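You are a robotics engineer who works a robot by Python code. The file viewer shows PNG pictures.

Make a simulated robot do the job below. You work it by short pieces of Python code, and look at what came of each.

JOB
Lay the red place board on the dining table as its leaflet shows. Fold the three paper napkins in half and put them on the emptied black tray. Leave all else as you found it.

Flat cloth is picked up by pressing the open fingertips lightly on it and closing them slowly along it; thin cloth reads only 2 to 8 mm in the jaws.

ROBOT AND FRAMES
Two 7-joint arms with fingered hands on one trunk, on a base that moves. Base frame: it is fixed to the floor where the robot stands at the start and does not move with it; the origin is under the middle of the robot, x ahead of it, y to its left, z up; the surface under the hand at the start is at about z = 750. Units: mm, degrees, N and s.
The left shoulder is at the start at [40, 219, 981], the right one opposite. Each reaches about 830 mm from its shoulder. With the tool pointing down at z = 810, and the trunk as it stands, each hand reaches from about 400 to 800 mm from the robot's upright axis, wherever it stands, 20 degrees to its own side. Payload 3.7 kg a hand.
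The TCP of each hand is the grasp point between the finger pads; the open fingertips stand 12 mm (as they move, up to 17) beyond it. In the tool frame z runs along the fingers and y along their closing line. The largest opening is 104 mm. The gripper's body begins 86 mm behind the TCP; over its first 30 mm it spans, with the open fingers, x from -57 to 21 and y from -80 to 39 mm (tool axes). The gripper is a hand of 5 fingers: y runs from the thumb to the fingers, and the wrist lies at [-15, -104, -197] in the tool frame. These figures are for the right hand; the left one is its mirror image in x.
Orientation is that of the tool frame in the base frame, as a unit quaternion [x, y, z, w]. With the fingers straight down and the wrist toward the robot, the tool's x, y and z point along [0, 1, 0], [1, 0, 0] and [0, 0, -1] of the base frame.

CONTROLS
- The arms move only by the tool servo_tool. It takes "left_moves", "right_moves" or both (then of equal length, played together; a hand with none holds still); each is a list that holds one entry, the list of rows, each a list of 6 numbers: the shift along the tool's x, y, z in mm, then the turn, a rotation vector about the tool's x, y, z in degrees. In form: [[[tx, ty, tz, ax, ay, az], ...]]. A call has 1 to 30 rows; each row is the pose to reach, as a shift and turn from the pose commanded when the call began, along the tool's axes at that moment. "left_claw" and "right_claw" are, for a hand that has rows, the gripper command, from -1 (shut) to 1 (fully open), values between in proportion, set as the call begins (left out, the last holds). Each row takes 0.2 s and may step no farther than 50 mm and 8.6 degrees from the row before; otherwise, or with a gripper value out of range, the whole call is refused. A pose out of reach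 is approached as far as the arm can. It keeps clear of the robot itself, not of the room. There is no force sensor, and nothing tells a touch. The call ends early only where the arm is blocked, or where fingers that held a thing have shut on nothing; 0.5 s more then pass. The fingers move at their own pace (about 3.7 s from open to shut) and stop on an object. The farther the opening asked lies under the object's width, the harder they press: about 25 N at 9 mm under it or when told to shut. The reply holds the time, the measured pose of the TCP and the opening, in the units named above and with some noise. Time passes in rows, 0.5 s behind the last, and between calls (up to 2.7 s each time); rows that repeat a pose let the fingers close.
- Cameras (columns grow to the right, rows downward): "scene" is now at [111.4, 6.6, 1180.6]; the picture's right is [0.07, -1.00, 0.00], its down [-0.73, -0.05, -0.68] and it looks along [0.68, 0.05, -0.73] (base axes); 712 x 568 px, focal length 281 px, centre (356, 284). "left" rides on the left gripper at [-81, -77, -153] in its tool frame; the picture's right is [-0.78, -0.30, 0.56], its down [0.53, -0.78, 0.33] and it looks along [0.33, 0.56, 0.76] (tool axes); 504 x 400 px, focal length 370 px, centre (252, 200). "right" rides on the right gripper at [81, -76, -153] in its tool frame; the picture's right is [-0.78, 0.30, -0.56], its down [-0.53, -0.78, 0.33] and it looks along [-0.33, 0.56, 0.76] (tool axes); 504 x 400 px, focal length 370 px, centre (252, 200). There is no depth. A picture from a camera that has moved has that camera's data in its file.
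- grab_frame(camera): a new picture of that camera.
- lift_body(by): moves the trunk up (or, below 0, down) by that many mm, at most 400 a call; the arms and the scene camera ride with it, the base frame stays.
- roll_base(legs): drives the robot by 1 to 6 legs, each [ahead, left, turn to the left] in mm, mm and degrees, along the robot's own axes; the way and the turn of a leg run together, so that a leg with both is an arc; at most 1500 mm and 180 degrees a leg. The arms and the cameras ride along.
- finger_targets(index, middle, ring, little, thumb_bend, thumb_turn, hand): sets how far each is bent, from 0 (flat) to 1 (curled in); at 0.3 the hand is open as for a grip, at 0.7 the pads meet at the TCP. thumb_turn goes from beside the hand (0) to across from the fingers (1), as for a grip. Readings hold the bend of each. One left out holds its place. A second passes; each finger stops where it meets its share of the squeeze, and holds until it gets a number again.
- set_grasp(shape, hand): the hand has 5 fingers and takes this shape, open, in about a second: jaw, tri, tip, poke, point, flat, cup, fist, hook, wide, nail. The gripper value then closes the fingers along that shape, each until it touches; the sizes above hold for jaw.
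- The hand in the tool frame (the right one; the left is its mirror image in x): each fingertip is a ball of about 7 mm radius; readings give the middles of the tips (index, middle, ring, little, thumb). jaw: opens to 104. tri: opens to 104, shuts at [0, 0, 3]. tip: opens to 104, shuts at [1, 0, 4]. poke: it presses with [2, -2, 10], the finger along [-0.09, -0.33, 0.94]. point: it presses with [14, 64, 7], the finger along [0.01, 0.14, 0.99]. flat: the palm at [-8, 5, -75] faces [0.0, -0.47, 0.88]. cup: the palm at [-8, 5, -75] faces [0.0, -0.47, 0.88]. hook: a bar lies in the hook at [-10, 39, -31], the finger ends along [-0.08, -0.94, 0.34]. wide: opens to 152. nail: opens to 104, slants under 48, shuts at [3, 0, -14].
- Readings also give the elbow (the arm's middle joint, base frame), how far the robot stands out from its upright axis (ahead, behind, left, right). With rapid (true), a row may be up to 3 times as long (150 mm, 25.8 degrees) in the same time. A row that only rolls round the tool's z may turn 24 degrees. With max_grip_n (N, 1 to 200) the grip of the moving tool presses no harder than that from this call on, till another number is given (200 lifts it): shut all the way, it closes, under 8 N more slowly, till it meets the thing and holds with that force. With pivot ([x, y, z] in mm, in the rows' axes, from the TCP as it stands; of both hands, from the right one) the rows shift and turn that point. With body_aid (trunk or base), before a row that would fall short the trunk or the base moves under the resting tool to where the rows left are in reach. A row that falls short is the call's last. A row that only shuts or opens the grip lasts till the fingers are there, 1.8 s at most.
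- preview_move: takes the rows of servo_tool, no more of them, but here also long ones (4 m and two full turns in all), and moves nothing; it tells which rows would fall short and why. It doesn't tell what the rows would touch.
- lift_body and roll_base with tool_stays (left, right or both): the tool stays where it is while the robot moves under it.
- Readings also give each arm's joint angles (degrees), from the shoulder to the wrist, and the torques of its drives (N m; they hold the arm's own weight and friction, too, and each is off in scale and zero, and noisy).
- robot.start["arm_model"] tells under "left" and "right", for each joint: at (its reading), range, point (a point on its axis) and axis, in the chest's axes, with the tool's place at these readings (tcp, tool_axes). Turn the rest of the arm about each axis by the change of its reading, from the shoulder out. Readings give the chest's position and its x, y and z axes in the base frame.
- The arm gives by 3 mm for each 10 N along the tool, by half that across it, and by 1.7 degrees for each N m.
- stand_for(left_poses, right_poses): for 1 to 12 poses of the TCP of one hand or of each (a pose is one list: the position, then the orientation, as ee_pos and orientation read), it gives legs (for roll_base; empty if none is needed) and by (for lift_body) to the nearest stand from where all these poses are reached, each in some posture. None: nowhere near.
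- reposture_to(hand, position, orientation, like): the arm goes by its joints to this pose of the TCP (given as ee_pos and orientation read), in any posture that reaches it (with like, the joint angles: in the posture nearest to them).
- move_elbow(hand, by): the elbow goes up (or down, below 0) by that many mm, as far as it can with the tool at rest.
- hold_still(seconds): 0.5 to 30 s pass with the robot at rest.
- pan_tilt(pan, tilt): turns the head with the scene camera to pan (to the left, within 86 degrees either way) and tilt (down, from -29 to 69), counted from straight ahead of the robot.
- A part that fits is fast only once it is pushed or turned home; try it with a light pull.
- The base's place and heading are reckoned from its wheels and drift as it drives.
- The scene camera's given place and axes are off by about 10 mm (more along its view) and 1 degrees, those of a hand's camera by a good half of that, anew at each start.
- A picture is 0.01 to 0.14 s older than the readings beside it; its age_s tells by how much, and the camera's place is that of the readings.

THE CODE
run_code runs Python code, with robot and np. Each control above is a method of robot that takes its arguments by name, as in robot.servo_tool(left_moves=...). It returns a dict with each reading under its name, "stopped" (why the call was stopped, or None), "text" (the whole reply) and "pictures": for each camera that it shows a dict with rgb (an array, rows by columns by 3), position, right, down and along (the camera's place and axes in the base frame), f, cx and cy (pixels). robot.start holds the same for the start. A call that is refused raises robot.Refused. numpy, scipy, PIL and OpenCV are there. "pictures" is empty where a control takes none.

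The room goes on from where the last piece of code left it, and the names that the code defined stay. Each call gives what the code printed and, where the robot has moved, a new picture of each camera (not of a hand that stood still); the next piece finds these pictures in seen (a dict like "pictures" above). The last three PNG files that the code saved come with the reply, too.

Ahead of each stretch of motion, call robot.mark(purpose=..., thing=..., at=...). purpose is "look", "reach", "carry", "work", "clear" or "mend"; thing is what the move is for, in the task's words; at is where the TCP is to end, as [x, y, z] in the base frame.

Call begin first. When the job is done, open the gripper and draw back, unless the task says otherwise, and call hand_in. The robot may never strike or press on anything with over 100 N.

Request:
begin()

```text
The code runs in /workdir/runs/start0.
time_s: 0.0
left_ee_pos: [480.6, 198.7, 909.4]
left_orientation: [0.707, 0.707, -0.003, 0.0]
left_width: 103.7
left_shape: jaw
left_bend: [0.3, 0.3, 0.3, 0.3, 0.3, 0.97]
left_fingertips: [[-5.8, 57.8, 2.5], [10.9, 58.9, 3.7], [28.9, 60.6, 0.3], [43.6, 56.9, -19.2], [0.9, -58.0, 2.4]]
left_joint angles: [88.6, 50.4, -62.4, 115.8, 67.5, -96.7, 58.3]
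left_joint torques: [13.77, -0.19, 5.55, -1.1, -0.71, 0.44, 0.19]
left_elbow: [255.8, 452.0, 984.8]
right_ee_pos: [451.8, -148.2, 867.8]
right_orientation: [0.707, 0.707, 0.003, 0.003]
right_width: 103.7
right_shape: jaw
right_bend: [0.3, 0.3, 0.3, 0.3, 0.3, 0.97]
right_fingertips: [[5.7, 58.3, 3.0], [-10.4, 58.6, 4.3], [-27.8, 59.2, 0.0], [-43.2, 56.3, -19.0], [-0.7, -58.9, 2.5]]
right_joint angles: [86.6, 45.8, -68.0, 124.4, 62.1, -97.5, 71.2]
right_joint torques: [11.95, -0.2, 5.84, -0.57, -0.73, 0.27, -0.02]
right_elbow: [273.9, -434.0, 975.0]
trunk travel left (down, up): [-218.0, 254.0]
robot x, y, heading: [1.3, -1.0, 0.0]
stands out: [560.0, 430.0, 530.0, 500.0]
chest position: [1.3, 0.2, 980.4]
chest axes: [[1.0, 0.0, -0.0014], [0.0, 1.0, -0.0002], [0.0014, 0.0002, 1.0]]
head pan, tilt: [4.1, 46.9]
at 0 s; pictures: scene, right, left
```

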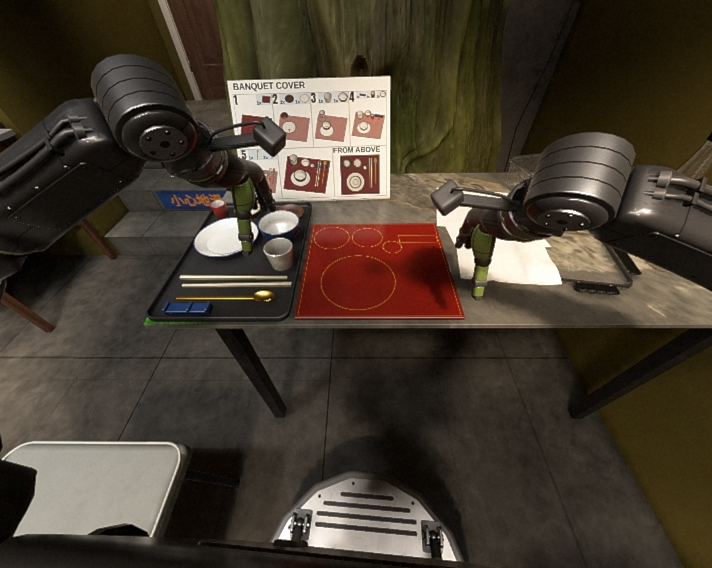

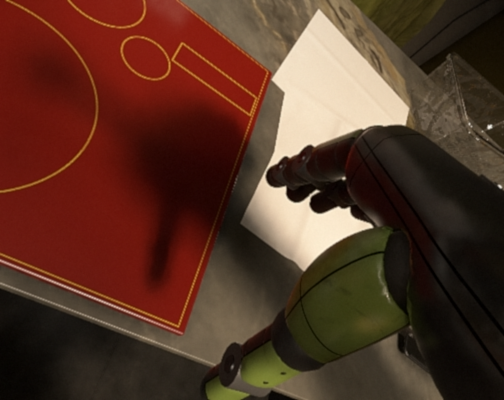

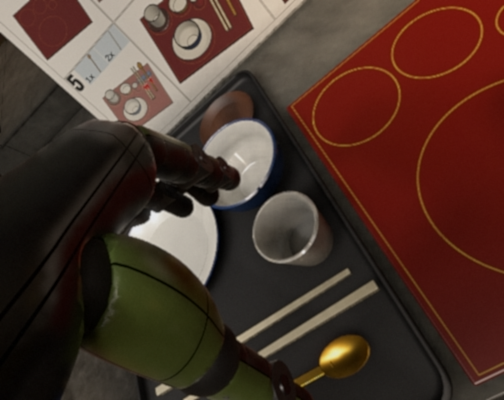

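```python
import numpy as np, cv2
from PIL import Image
print(robot.start.keys())
P=robot.start['pictures']
for k,v in P.items():
    print(k,{a:(b if a!='rgb' else b.shape) for a,b in v.items()})
def save(rgb,name,box=None,s=3):
    im=Image.fromarray(np.asarray(rgb).astype(np.uint8))
    if box: im=im.crop(box)
    im=im.resize((int(im.width*s),int(im.height*s)),Image.LANCZOS)
    im.save(name)
save(P['scene']['rgb'],'a.png',(215,65,405,210),6)
save(P['scene']['rgb'],'b.png',(130,180,330,335),6)
save(P['scene']['rgb'],'c.png',(400,130,712,340),4)
print(robot.start['arm_model'])
```

```text
dict_keys(['stopped', 'text', 'time_s', 'left_ee_pos', 'left_orientation', 'left_width', 'left_shape', 'left_bend', 'left_fingertips', 'left_joint angles', 'left_joint torques', 'left_elbow', 'right_ee_pos', 'right_orientation', 'right_width', 'right_shape', 'right_bend', 'right_fingertips', 'right_joint angles', 'right_joint torques', 'right_elbow', 'trunk travel left (down, up)', 'robot x, y, heading', 'stands out', 'chest position', 'chest axes', 'head pan, tilt', 'pictures', 'arm_model'])
scene {'position': array([ 111.4,    6.6, 1180.6]), 'right': array([ 7.120e-02, -9.975e-01,  1.000e-04]), 'down': array([-0.7298, -0.0522, -0.6817]), 'along': array([ 0.68  ,  0.0484, -0.7316]), 'f': 280.6, 'cx': 356.0, 'cy': 284.0, 'age_s': 0.063, 'rgb': (568, 712, 3)}
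right {'position': array([ 374.1,  -67.5, 1020. ]), 'right': array([ 0.2933, -0.7766,  0.5575]), 'down': array([-0.7735, -0.5356, -0.3389]), 'along': array([ 0.5618, -0.3318, -0.7578]), 'f': 370.2, 'cx': 252.0, 'cy': 200.0, 'age_s': 0.096, 'rgb': (400, 504, 3)}
left {'position': array([ 404. ,  118.3, 1062.5]), 'right': array([-0.2967, -0.7782, -0.5535]), 'down': array([-0.7792,  0.5324, -0.3307]), 'along': array([ 0.5521,  0.3332, -0.7644]), 'f': 370.2, 'cx': 252.0, 'cy': 200.0, 'age_s': 0.097, 'rgb': (400, 504, 3)}
{'left': {'at': [88.61, 50.42, -62.4, 115.8, 67.47, -96.67, 58.34], 'range': [[-66.0, 170.0], [-23.0, 147.0], [-147.0, 147.0], [2.0, 144.0], [-164.0, 164.0], [-115.0, 115.0], [-172.0, 172.0]], 'point': [[38.6, 150.4, 0.7], [38.6, 218.9, 0.7], [99.3, 292.3, -0.7], [254.6, 452.1, 5.1], [304.6, 382.0, 47.0], [373.7, 214.0, 128.5], [406.8, 213.9, 84.5]], 'axis': [[0.0, -1.0, -0.0002], [0.0229, -0.0002, 0.9997], [-0.6369, -0.7708, 0.0144], [0.3367, -0.295, -0.8942], [-0.3471, 0.8439, -0.4091], [-0.6795, -0.5269, -0.5105], [-0.6017, 0.0021, 0.7987]], 'slides': [False, False, False, False, False, False, False], 'tcp': [478.1, 198.4, -68.8], 'tool_axes': [[-0.0006, 1.0, -0.0031], [1.0, 0.0006, -0.0002], [-0.0002, -0.0031, -1.0]]}, 'right': {'at': [86.58, 45.83, -67.96, 124.38, 62.15, -97.53, 71.18], 'range': [[-66.0, 170.0], [-23.0, 147.0], [-147.0, 147.0], [2.0, 144.0], [-164.0, 164.0], [-115.0, 115.0], [-172.0, 172.0]], 'point': [[38.6, -150.8, 0.6], [38.6, -219.3, 0.6], [104.8, -287.6, -3.3], [273.0, -434.0, -5.6], [308.4, -350.6, 25.6], [342.9, -163.8, 85.4], [376.5, -163.8, 41.8]], 'axis': [[0.0, -1.0, -0.0002], [-0.0584, 0.0002, -0.9983], [0.6956, -0.7173, -0.0408], [-0.2146, -0.2616, 0.941], [0.173, 0.938, 0.3003], [0.7497, -0.3232, 0.5775], [0.6106, 0.0011,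 -0.7919]], 'slides': [False, False, False, False, False, False, False], 'tcp': [449.5, -148.6, -110.7], 'tool_axes': [[-0.0002, 1.0, 0.0012], [0.9999, 0.0002, 0.011], [0.011, 0.0012, -0.9999]]}}
at 0 s; pictures: a.png, b.png, c.png
```

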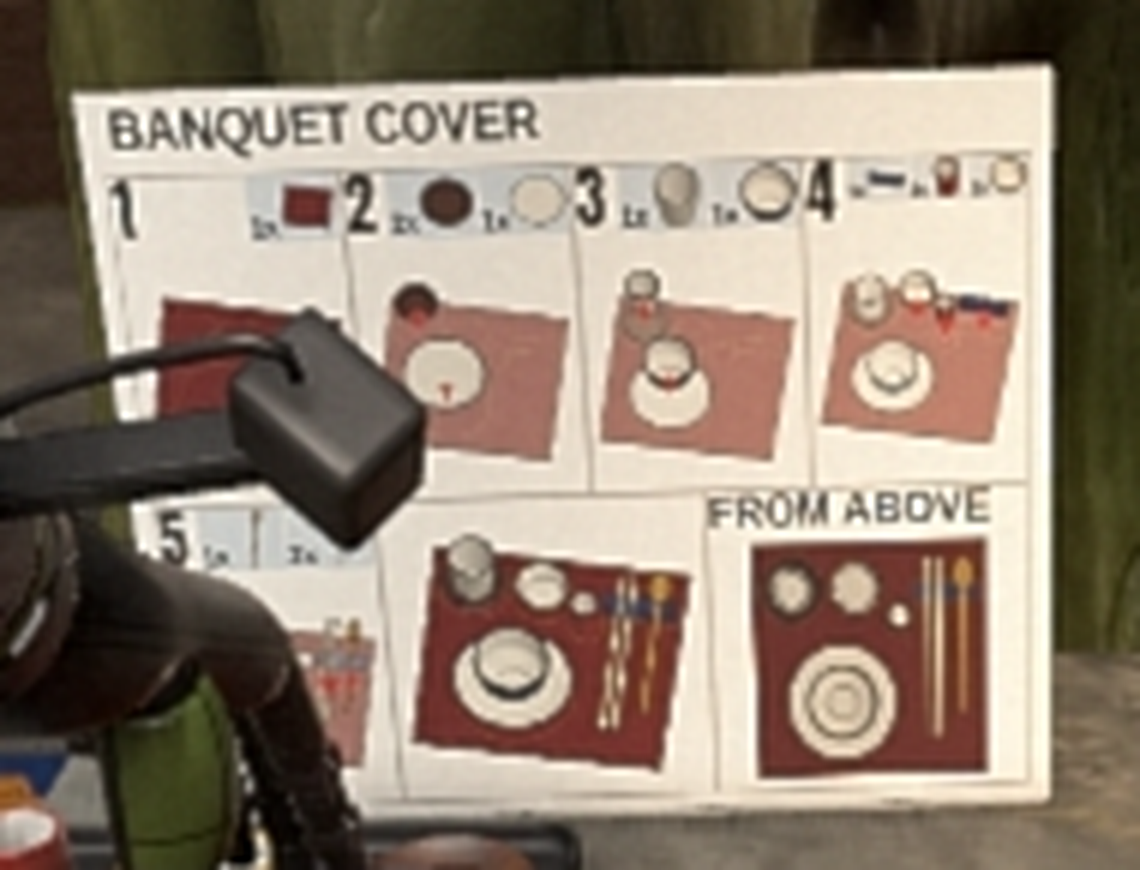

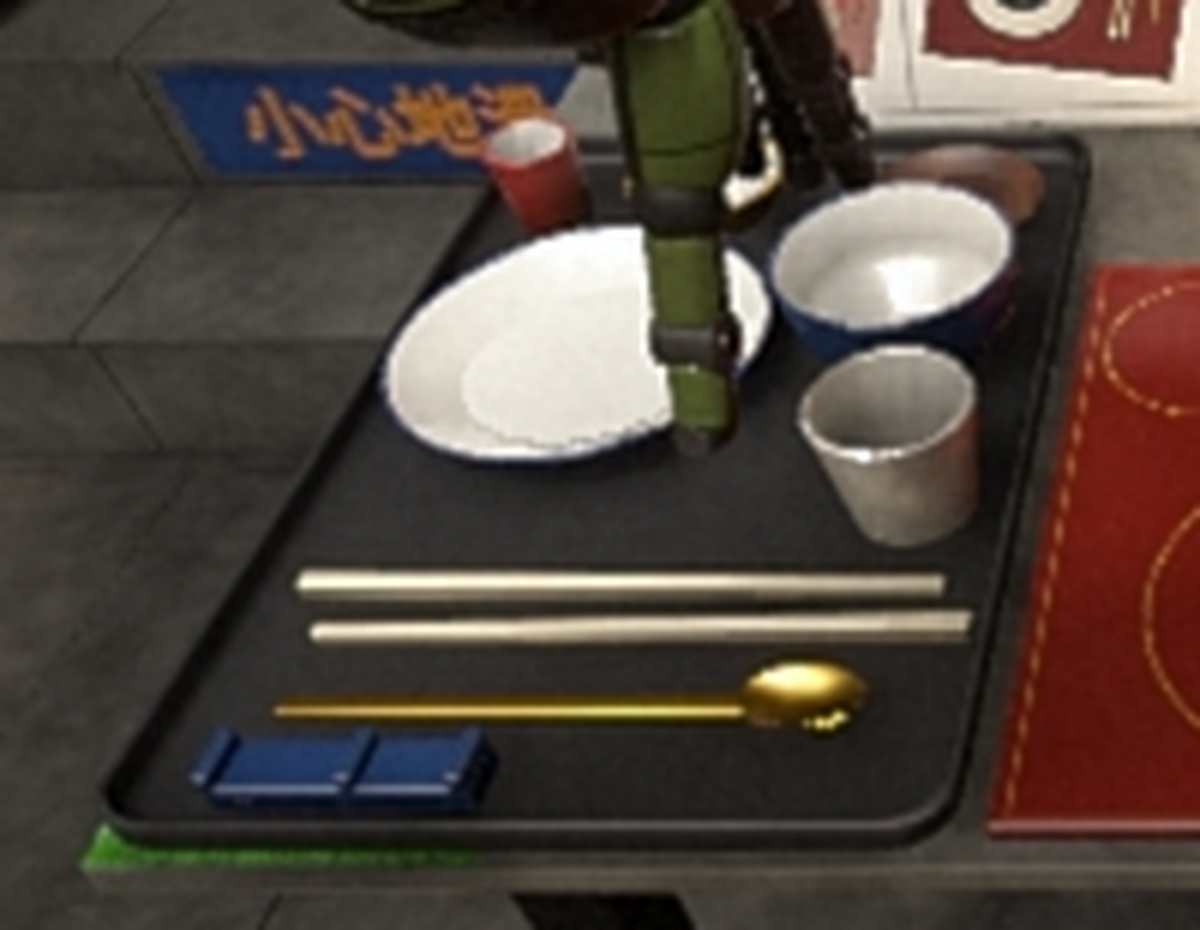

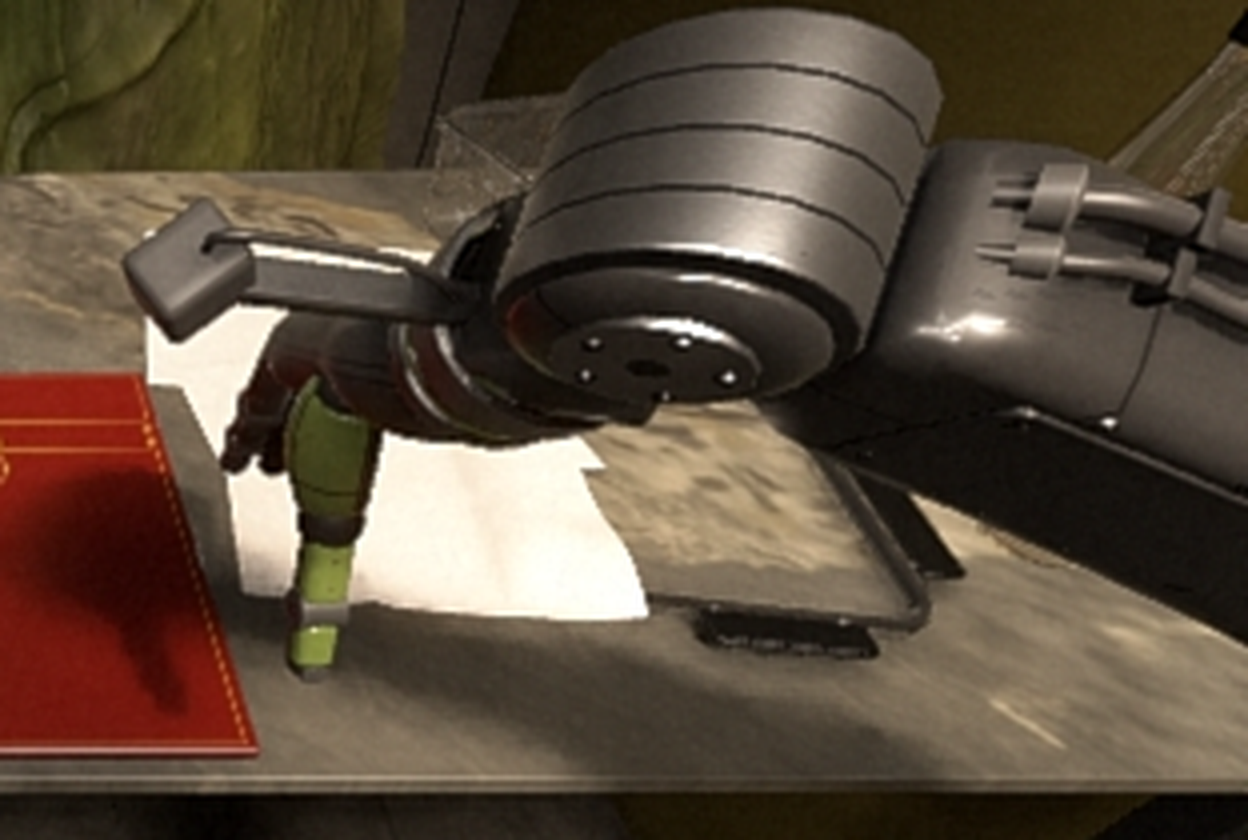

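```python
from scipy.spatial.transform import Rotation as Rot
def grab(cam,n=4):
    acc=None
    for i in range(n):
        r=robot.grab_frame(camera=cam); p=r['pictures'][cam]
        acc=p['rgb'].astype(float) if acc is None else acc+p['rgb']
    p=dict(p); p['rgb']=(acc/n); p['r']={k:v for k,v in r.items() if k not in('pictures','text')}
    return p
def ray(p,u,v):
    d=np.array(p['along'])+np.array(p['right'])*(u-p['cx'])/p['f']+np.array(p['down'])*(v-p['cy'])/p['f']
    return np.array(p['position'],float),d
def unp(p,u,v,z):
    o,d=ray(p,u,v); return o+d*(z-o[2])/d[2]
def proj(p,X):
    d=np.asarray(X,float)-np.array(p['position'])
    a=d@np.array(p['along'])
    return np.stack([p['cx']+p['f']*(d@np.array(p['right']))/a,p['cy']+p['f']*(d@np.array(p['down']))/a],-1)
def ortho(p,z,xr,yr,s=2,name=None,grid=50,gain=1.0,gamma=1.0):
    xs=np.arange(xr[1],xr[0],-1/s); ys=np.arange(yr[1],yr[0],-1/s)
    X,Y=np.meshgrid(xs,ys,indexing='ij')
    uv=proj(p,np.stack([X,Y,np.full_like(X,z)],-1)).astype(np.float32)
    im=cv2.remap(np.asarray(p['rgb'],np.float32),uv[...,0]-0.5,uv[...,1]-0.5,cv2.INTER_CUBIC)
    im=(255*np.clip(im*gain/255,0,1)**gamma).astype(np.uint8).copy()
    if grid:
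        for x in range(int(np.ceil(xr[0]/grid)*grid),int(xr[1])+1,grid):
            r=int((xr[1]-x)*s); cv2.line(im,(0,r),(12,r),(0,255,255),1); cv2.putText(im,str(x),(14,r+4),0,0.4,(0,255,255),1)
            for y in range(int(np.ceil(yr[0]/grid)*grid),int(yr[1])+1,grid):
                c=int((yr[1]-y)*s); cv2.drawMarker(im,(c,r),(0,255,255),cv2.MARKER_CROSS,5,1)
        for y in range(int(np.ceil(yr[0]/grid)*grid),int(yr[1])+1,grid):
            c=int((yr[1]-y)*s); cv2.putText(im,str(y),(c-12,12),0,0.4,(0,255,255),1)
    if name: Image.fromarray(im).save(name)
    return im
S0=grab('scene',8); L0=grab('left',6); R0=grab('right',6)
print(S0['r']['time_s'])
ortho(S0,750,(380,900),(-650,500),1.2,'a.png')
save(L0['rgb'],'b.png',None,2.5)
save(R0['rgb'],'c.png',None,2.5)
```

```text
Traceback (most recent call last):
  File "code2", line 35, in <module>
    print(S0['r']['time_s'])
          ~~~~~~~^^^^^^^^^^
KeyError: 'time_s'
at 0 s; pictures: none, as the robot has not moved
```

```python
print(S0['r'])
ortho(S0,750,(380,900),(-650,500),1.2,'a.png')
save(L0['rgb'],'b.png',None,2.5)
save(R0['rgb'],'c.png',None,2.5)
```

```text
{'stopped': None, 'taken': ''}
at 0 s; pictures: a.png, b.png, c.png
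```

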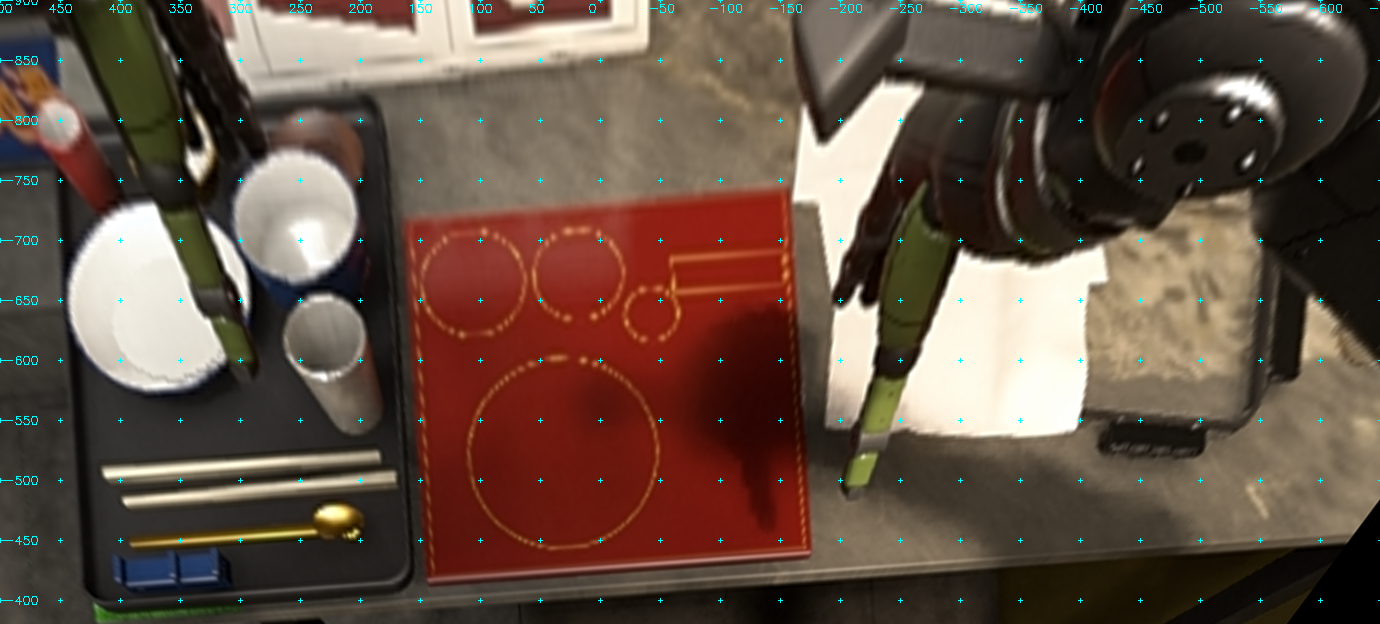

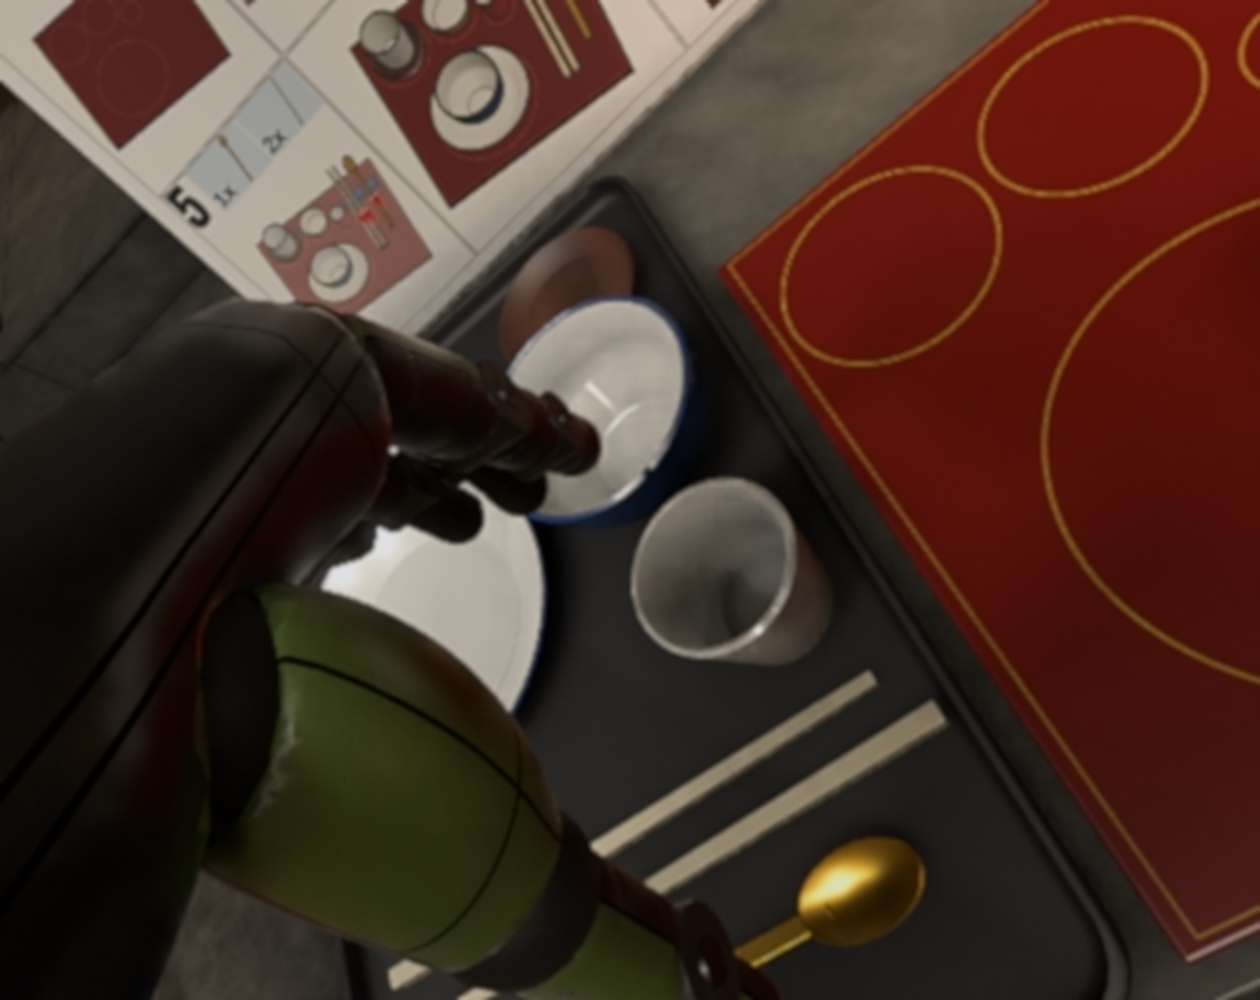

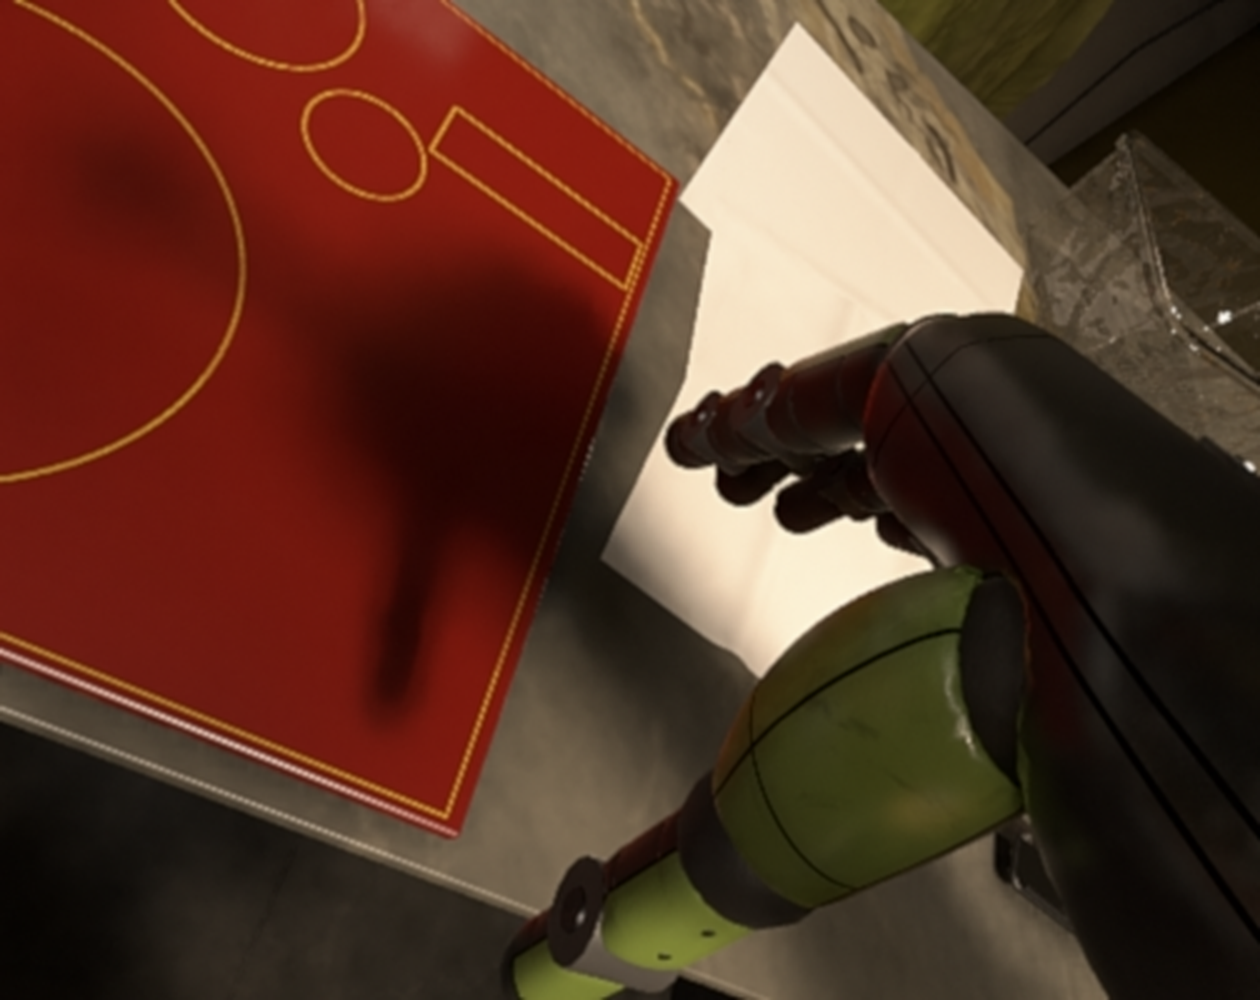

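```python
ortho(L0,755,(380,850),(-100,480),2,'a.png',gamma=0.7)
ortho(R0,755,(380,900),(-500,100),2,'b.png',gamma=0.8)
ortho(S0,755,(380,850),(-200,480),2,'c.png',gamma=0.8)
```

```text
at 0 s; pictures: a.png, b.png, c.png
```

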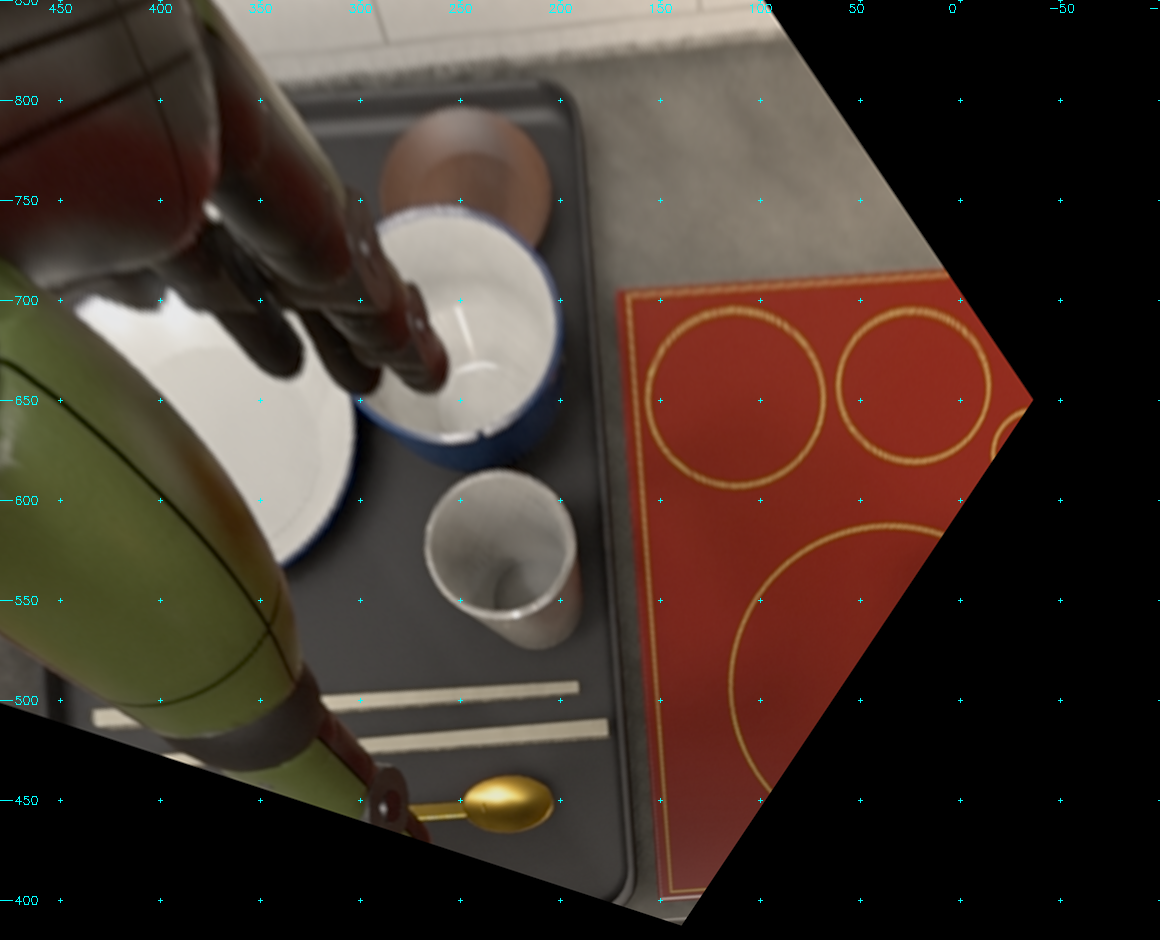

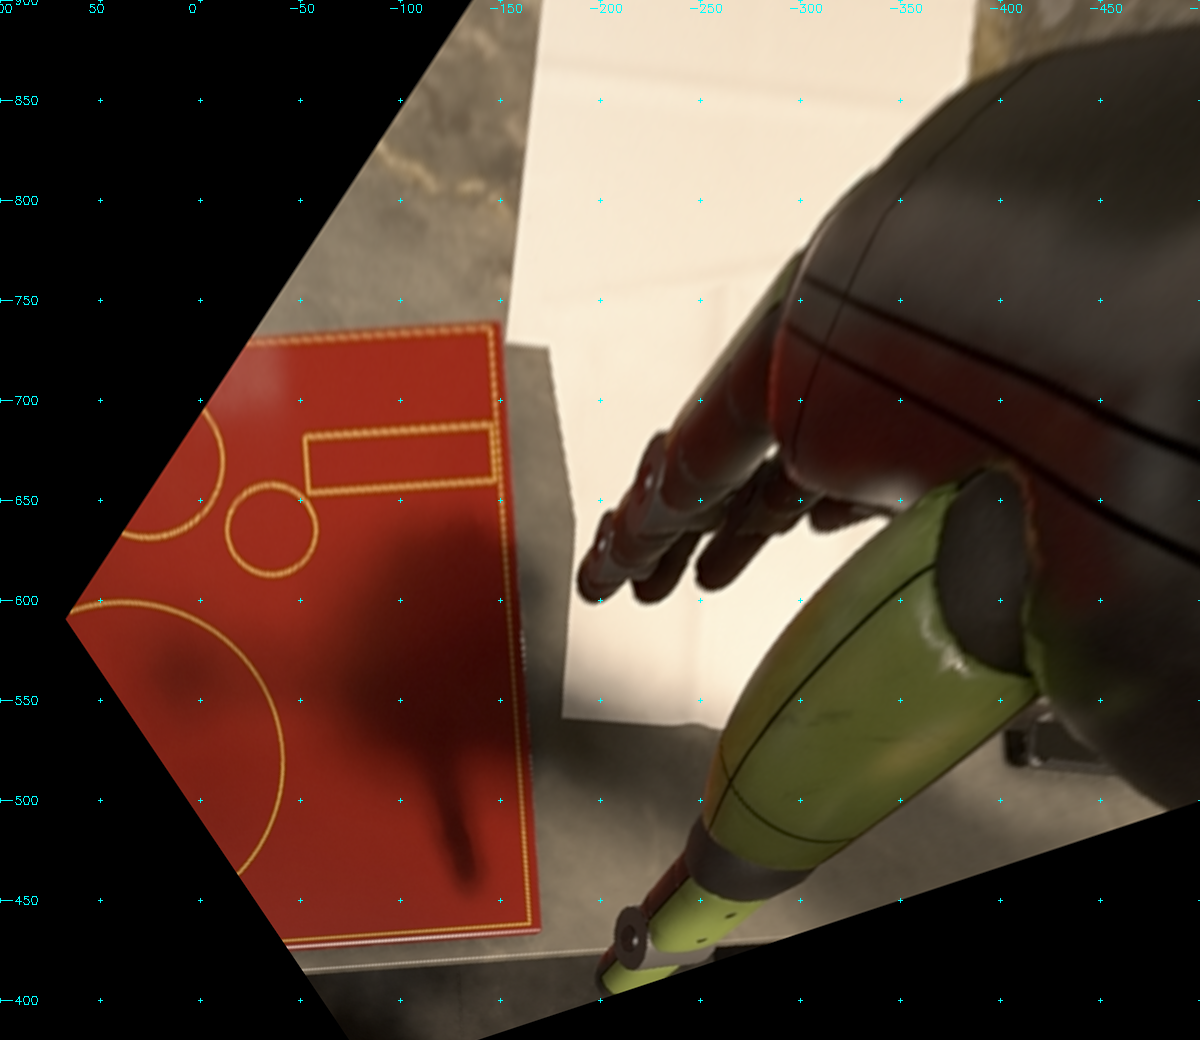

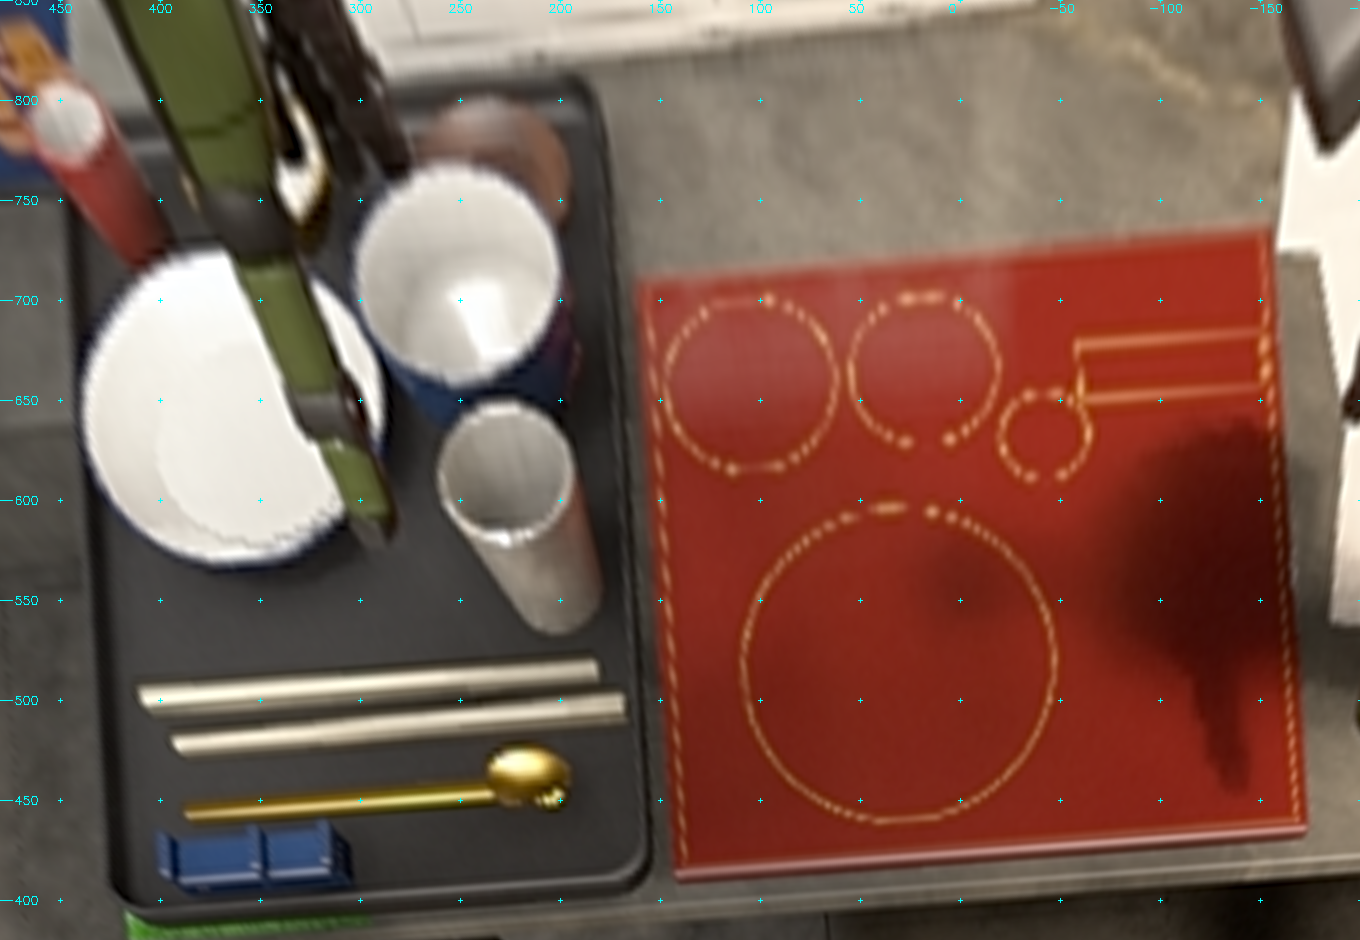

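```python
from scipy.optimize import least_squares
from scipy import ndimage as ndi
def goldpts(p,thr=0.12,maxn=1500):
    im=np.asarray(p['rgb'],np.float32)
    R_,G_,B_=im[...,0],im[...,1],im[...,2]
    red=(R_>1.9*G_+3)&(R_>2.0*B_)&(R_>25)
    redc=ndi.binary_closing(red,iterations=4); 
    lab,n=ndi.label(redc)
    g=G_/(R_+10)
    gs=ndi.gaussian_filter(g,0.8)
    # ridge via hessian
    s=1.2
    gxx=ndi.gaussian_filter(g,s,order=(0,2));gyy=ndi.gaussian_filter(g,s,order=(2,0));gxy=ndi.gaussian_filter(g,s,order=(1,1))
    G=G_
    gx=ndi.gaussian_filter(g,s,order=(0,1));gy=ndi.gaussian_filter(g,s,order=(1,0))
    tr=(gxx+gyy)/2; df=np.sqrt(((gxx-gyy)/2)**2+gxy**2); lam=tr-df
    ang=0.5*np.arctan2(2*gxy,gxx-gyy)+np.pi/2
    nx,ny=np.cos(ang),np.sin(ang)
    t=-(gx*nx+gy*ny)/np.minimum(lam,-1e-6)
    gold=(B_<0.8*G_+8)&(R_>1.1*G_)
    m=(lam<-0.018)&(np.abs(t*nx)<=0.55)&(np.abs(t*ny)<=0.55)&redc&gold
    v,u=np.nonzero(m)
    pts=np.stack([u+0.5+(t*nx)[m],v+0.5+(t*ny)[m]],1)
    if len(pts)>maxn: pts=pts[np.random.RandomState(0).choice(len(pts),maxn,replace=False)]
    return pts
def overlay(p,pts,name,s=2,box=None,col=(0,255,0),gamma=1.0):
    im=(255*np.clip(np.asarray(p['rgb'],float)/255,0,1)**gamma).astype(np.uint8)
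    if box is None: box=(0,0,im.shape[1],im.shape[0])
    im=cv2.resize(im[box[1]:box[3],box[0]:box[2]],None,fx=s,fy=s,interpolation=cv2.INTER_CUBIC)
    for u,v in pts:
        if np.isfinite(u) and abs(u)<5000 and abs(v)<5000: cv2.circle(im,(int(round((u-box[0])*s-0.5)),int(round((v-box[1])*s-0.5))),1,col,-1)
    if name: Image.fromarray(im).save(name)
    return im
for p,n in((S0,'a.png'),(L0,'b.png'),(R0,'c.png')):
    p['gp']=goldpts(p); print(len(p['gp'])); overlay(p,p['gp'],n)
```

```text
698
1358
1500
at 0 s; pictures: a.png, b.png, c.png
```

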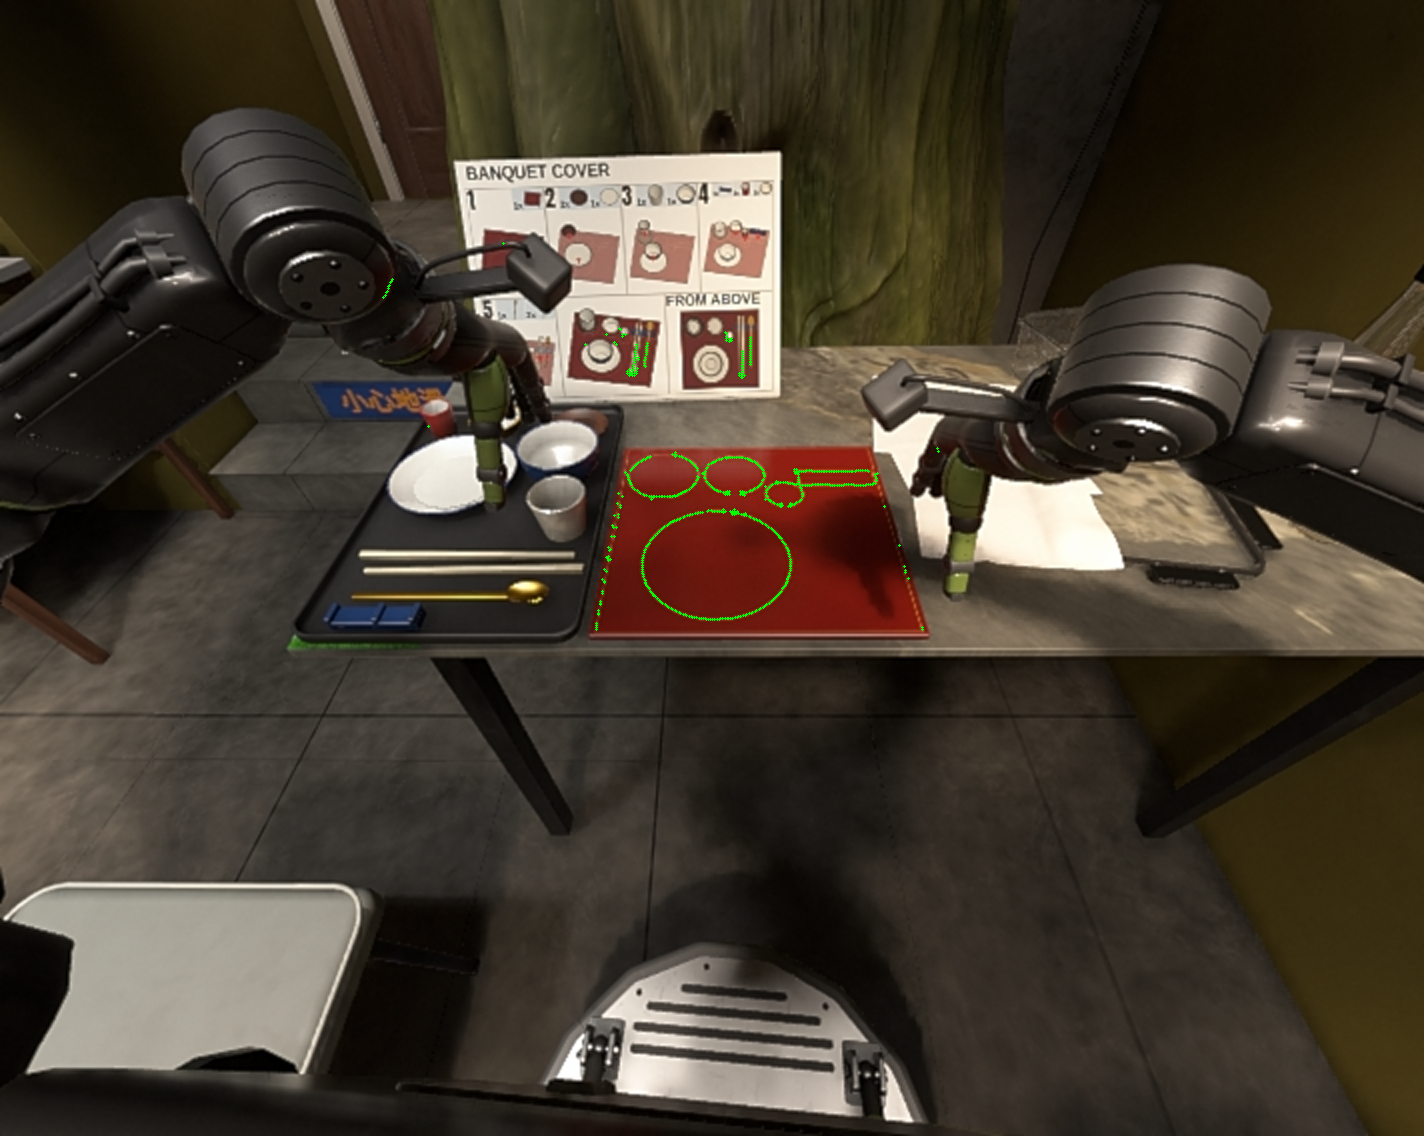

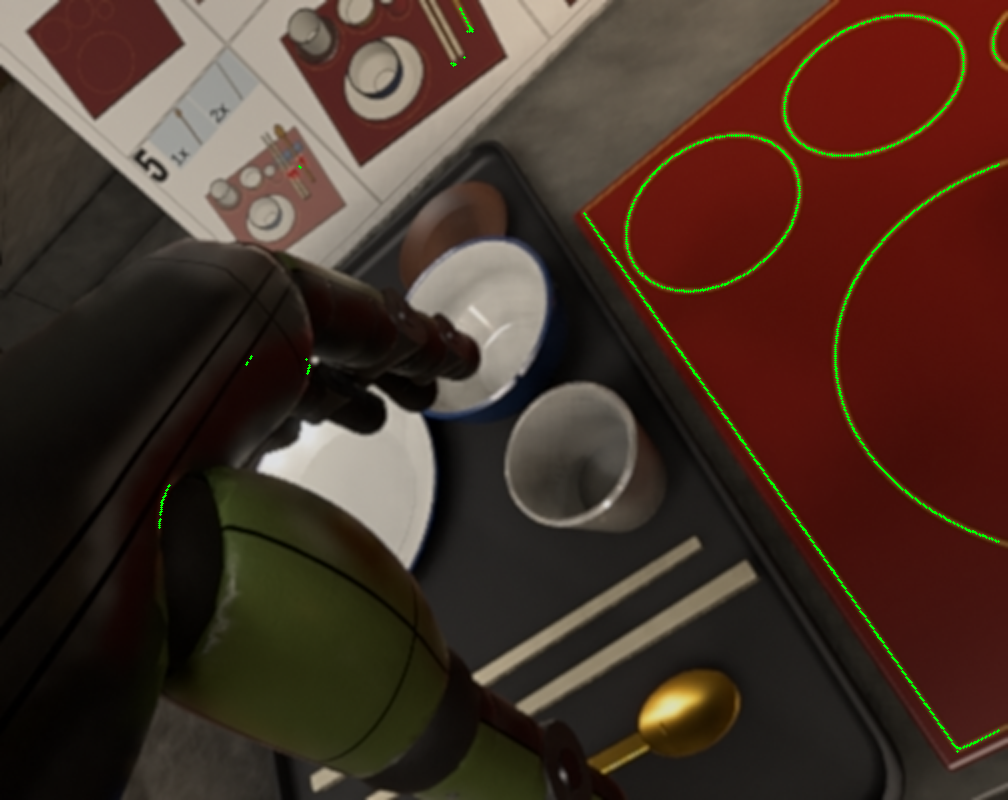

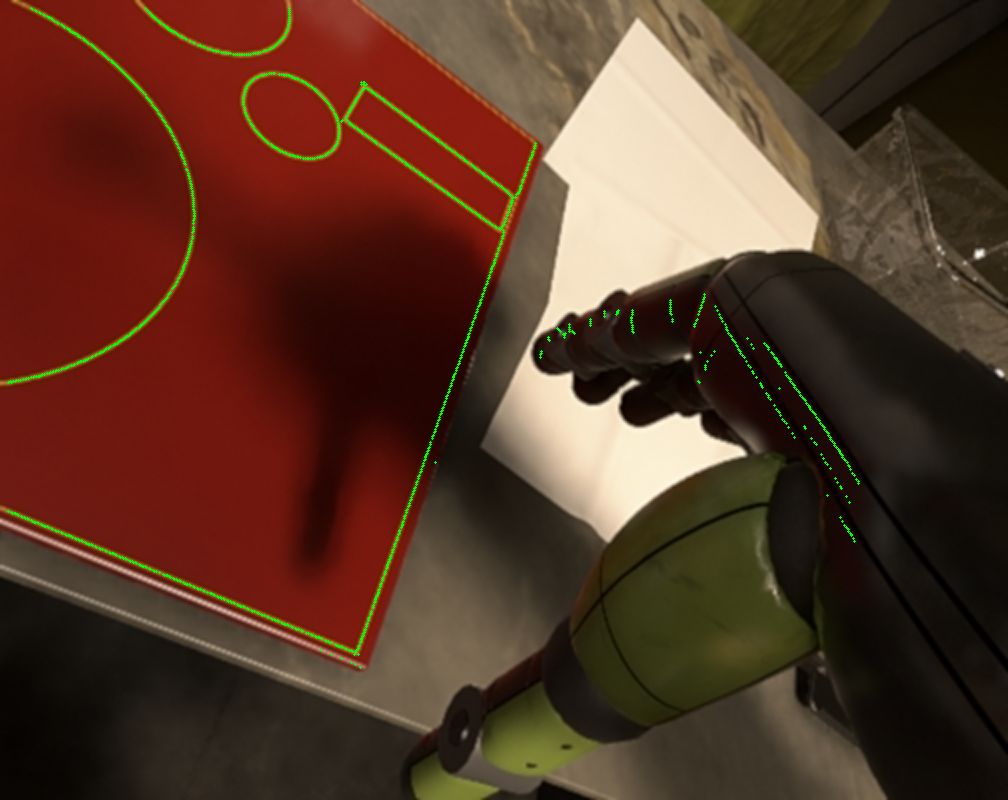

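```python
def camR(p):
    M=np.stack([p['right'],p['down'],p['along']],1).astype(float)
    U,_,Vt=np.linalg.svd(M); return U@Vt
def adj(p,d):
    # d: shift (3) and rotvec deg (3), both in camera axes
    q=dict(p); M=camR(p); q['position']=np.array(p['position'],float)+M@d[:3]
    M2=M@Rot.from_rotvec(np.radians(d[3:6])).as_matrix()
    q['right'],q['down'],q['along']=M2[:,0],M2[:,1],M2[:,2]; return q
def unpN(p,uv,z):
    uv=np.asarray(uv,float)
    d=np.array(p['along'])[None]+np.outer((uv[:,0]-p['cx'])/p['f'],p['right'])+np.outer((uv[:,1]-p['cy'])/p['f'],p['down'])
    o=np.array(p['position'],float); return o+d*((z-o[2])/d[:,2])[:,None]
def tob(B,X):
    c,s=np.cos(np.radians(B[3])),np.sin(np.radians(B[3])); d=X[...,:2]-B[:2]
    return np.stack([c*d[...,0]+s*d[...,1],-s*d[...,0]+c*d[...,1]],-1)
def fromb(B,ab,h=0):
    ab=np.asarray(ab,float);c,s=np.cos(np.radians(B[3])),np.sin(np.radians(B[3]))
    return np.stack([B[0]+c*ab[...,0]-s*ab[...,1],B[1]+s*ab[...,0]+c*ab[...,1],np.full(ab.shape[:-1],B[2]+h)],-1)
def segd(ab,a0,a1,b0,b1):
    da=np.maximum(np.maximum(a0-ab[:,0],ab[:,0]-a1),0) if a0!=a1 else ab[:,0]-a0
    db=np.maximum(np.maximum(b0-ab[:,1],ab[:,1]-b1),0) if b0!=b1 else ab[:,1]-b0
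    return np.hypot(da,db)*np.sign(da if a0==a1 else db)
def mdist(M,ab):
    D=[np.hypot(ab[:,0]-M[3*i],ab[:,1]-M[3*i+1])-M[3*i+2] for i in range(4)]
    ra0,ra1,rb1,A,Bb=M[12:17]
    D+= [segd(ab,ra0,ra0,-Bb,rb1),segd(ab,ra1,ra1,-Bb,rb1),segd(ab,ra0,ra1,rb1,rb1),segd(ab,-A,-A,-Bb,Bb),segd(ab,A,A,-Bb,Bb),segd(ab,-A,A,Bb,Bb),segd(ab,-A,A,-Bb,-Bb)]
    D=np.stack(D,1); return D[np.arange(len(ab)),np.argmin(np.abs(D),1)]
B0=np.array([573,0,755,4.0])
M0=np.array([-58,38,78, 88,104,44, 88,16,37, 58,-42,22.5, 78,106,-60,146,155.])
d0={'s':np.zeros(6),'l':np.zeros(6),'r':np.zeros(6)}
views={'s':S0,'l':L0,'r':R0}
# coarse: each camera in plane
init={'s':(0,5),'l':(7,-3),'r':(-4,0)}
def fit1(p,B,M,d,sig=(6,0.6),gates=(12,6,3,1.5)):
    pts=p['gp']
    for g in gates:
        e=mdist(M,tob(B,unpN(adj(p,d),pts,B[2]))); sel=pts[np.abs(e)<g*1.5]
        f=lambda x: np.r_[mdist(M,tob(B,unpN(adj(p,x),sel,B[2])))/(g/3),x[:3]/sig[0]*3,x[3:]/sig[1]*3]
        d=least_squares(f,d,loss='soft_l1').x
    e=mdist(M,tob(B,unpN(adj(p,d),sel,B[2])))
    return d,sel,np.sqrt(np.mean(e**2))
sel={}
for k,p in views.items():
    d0[k],sel[k],e=fit1(p,B0,M0,d0[k],gates=(12,6,4)); print(k,d0[k].round(2),len(sel[k]),e)
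def joint(x):
    B=x[:4];M=x[4:21];r=[]
    for i,k in enumerate('slr'):
        d=x[21+6*i:27+6*i]
        r.append(mdist(M,tob(B,unpN(adj(views[k],d),sel[k],B[2])))/(1.5 if k=='s' else 0.8))
        sg=(8,0.8) if k=='s' else (5,0.5)
        r.append(d[:3]/sg[0]); r.append(d[3:]/sg[1])
    r.append([(B[2]-756)/6])
    return np.concatenate(r)
x=np.r_[B0,M0,d0['s'],d0['l'],d0['r']]
for it in range(3):
    x=least_squares(joint,x,loss='soft_l1').x
    for i,k in enumerate('slr'):
        e=mdist(x[4:21],tob(x[:4],unpN(adj(views[k],x[21+6*i:27+6*i]),views[k]['gp'],x[2]))); sel[k]=views[k]['gp'][np.abs(e)<2.5]
        if it==2: print(k,len(sel[k]),e[np.abs(e)<2.5].std(),x[21+6*i:27+6*i].round(2))
B=x[:4];M=x[4:21];print(B.round(1),M.round(1))
DS,DL,DR=x[21:27],x[27:33],x[33:39]
st=robot.start
def tips_base(r,h):
    Rm=Rot.from_quat(r[h+'_orientation']).as_matrix(); return np.array(r[h+'_ee_pos'])+np.array(r[h+'_fingertips'])@Rm.T
def circ_overlay(p,Xs,rad,name,s=3,box=None,gamma=0.6):
    pts=[]
    for X in Xs:
        c=proj(p,X); dist=(X-p['position'])@p['along']; 
        for t in np.linspace(0,6.28,30): pts.append(proj(p,X+rad*(np.cos(t)*np.array(p['right'])+np.sin(t)*np.array(p['down']))))
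    return overlay(p,pts,name,s,box,gamma=gamma)
circ_overlay(L0,tips_base(st,'left'),7,'a.png',4,(100,120,400,400))
circ_overlay(R0,tips_base(st,'right'),7,'b.png',4,(150,120,450,400))
circ_overlay(S0,np.r_[tips_base(st,'left'),tips_base(st,'right')],7,'c.png',4,(210,170,520,320))
```

```text
s [-3.66  8.56 -6.18  0.48  0.04 -1.45] 581 2.115625730728839
l [-1.28 -8.04  1.03 -0.63  0.22  0.38] 1265 1.065612341106285
r [-16.31   8.98   5.31   1.7    2.82  -1.05] 1254 1.3916357670704629
s 587 0.2990780507340016 [ 1.835e+01 -2.581e+01  2.204e+02 -3.000e-02 -6.800e-01  2.100e-01]
l 1298 0.020185251874799786 [ 1.1088e+02  2.4700e+00 -5.5000e-01  2.1000e-01  3.0000e-01 -6.0000e-02]
r 1259 0.10949587084782283 [-5.867e+01 -2.000e+00 -1.840e+00 -1.800e-01 -3.000e-02 -1.400e-01]
[ 4.137e+02 -9.000e-01  9.150e+02  4.000e+00] [-15.3  11.3  22.3  26.3  30.   12.2  26.3   5.1  10.5  15.7 -11.6   6.2
  20.5  28.2 -17.1  41.7  43.9]
at 0 s; pictures: a.png, b.png, c.png
```

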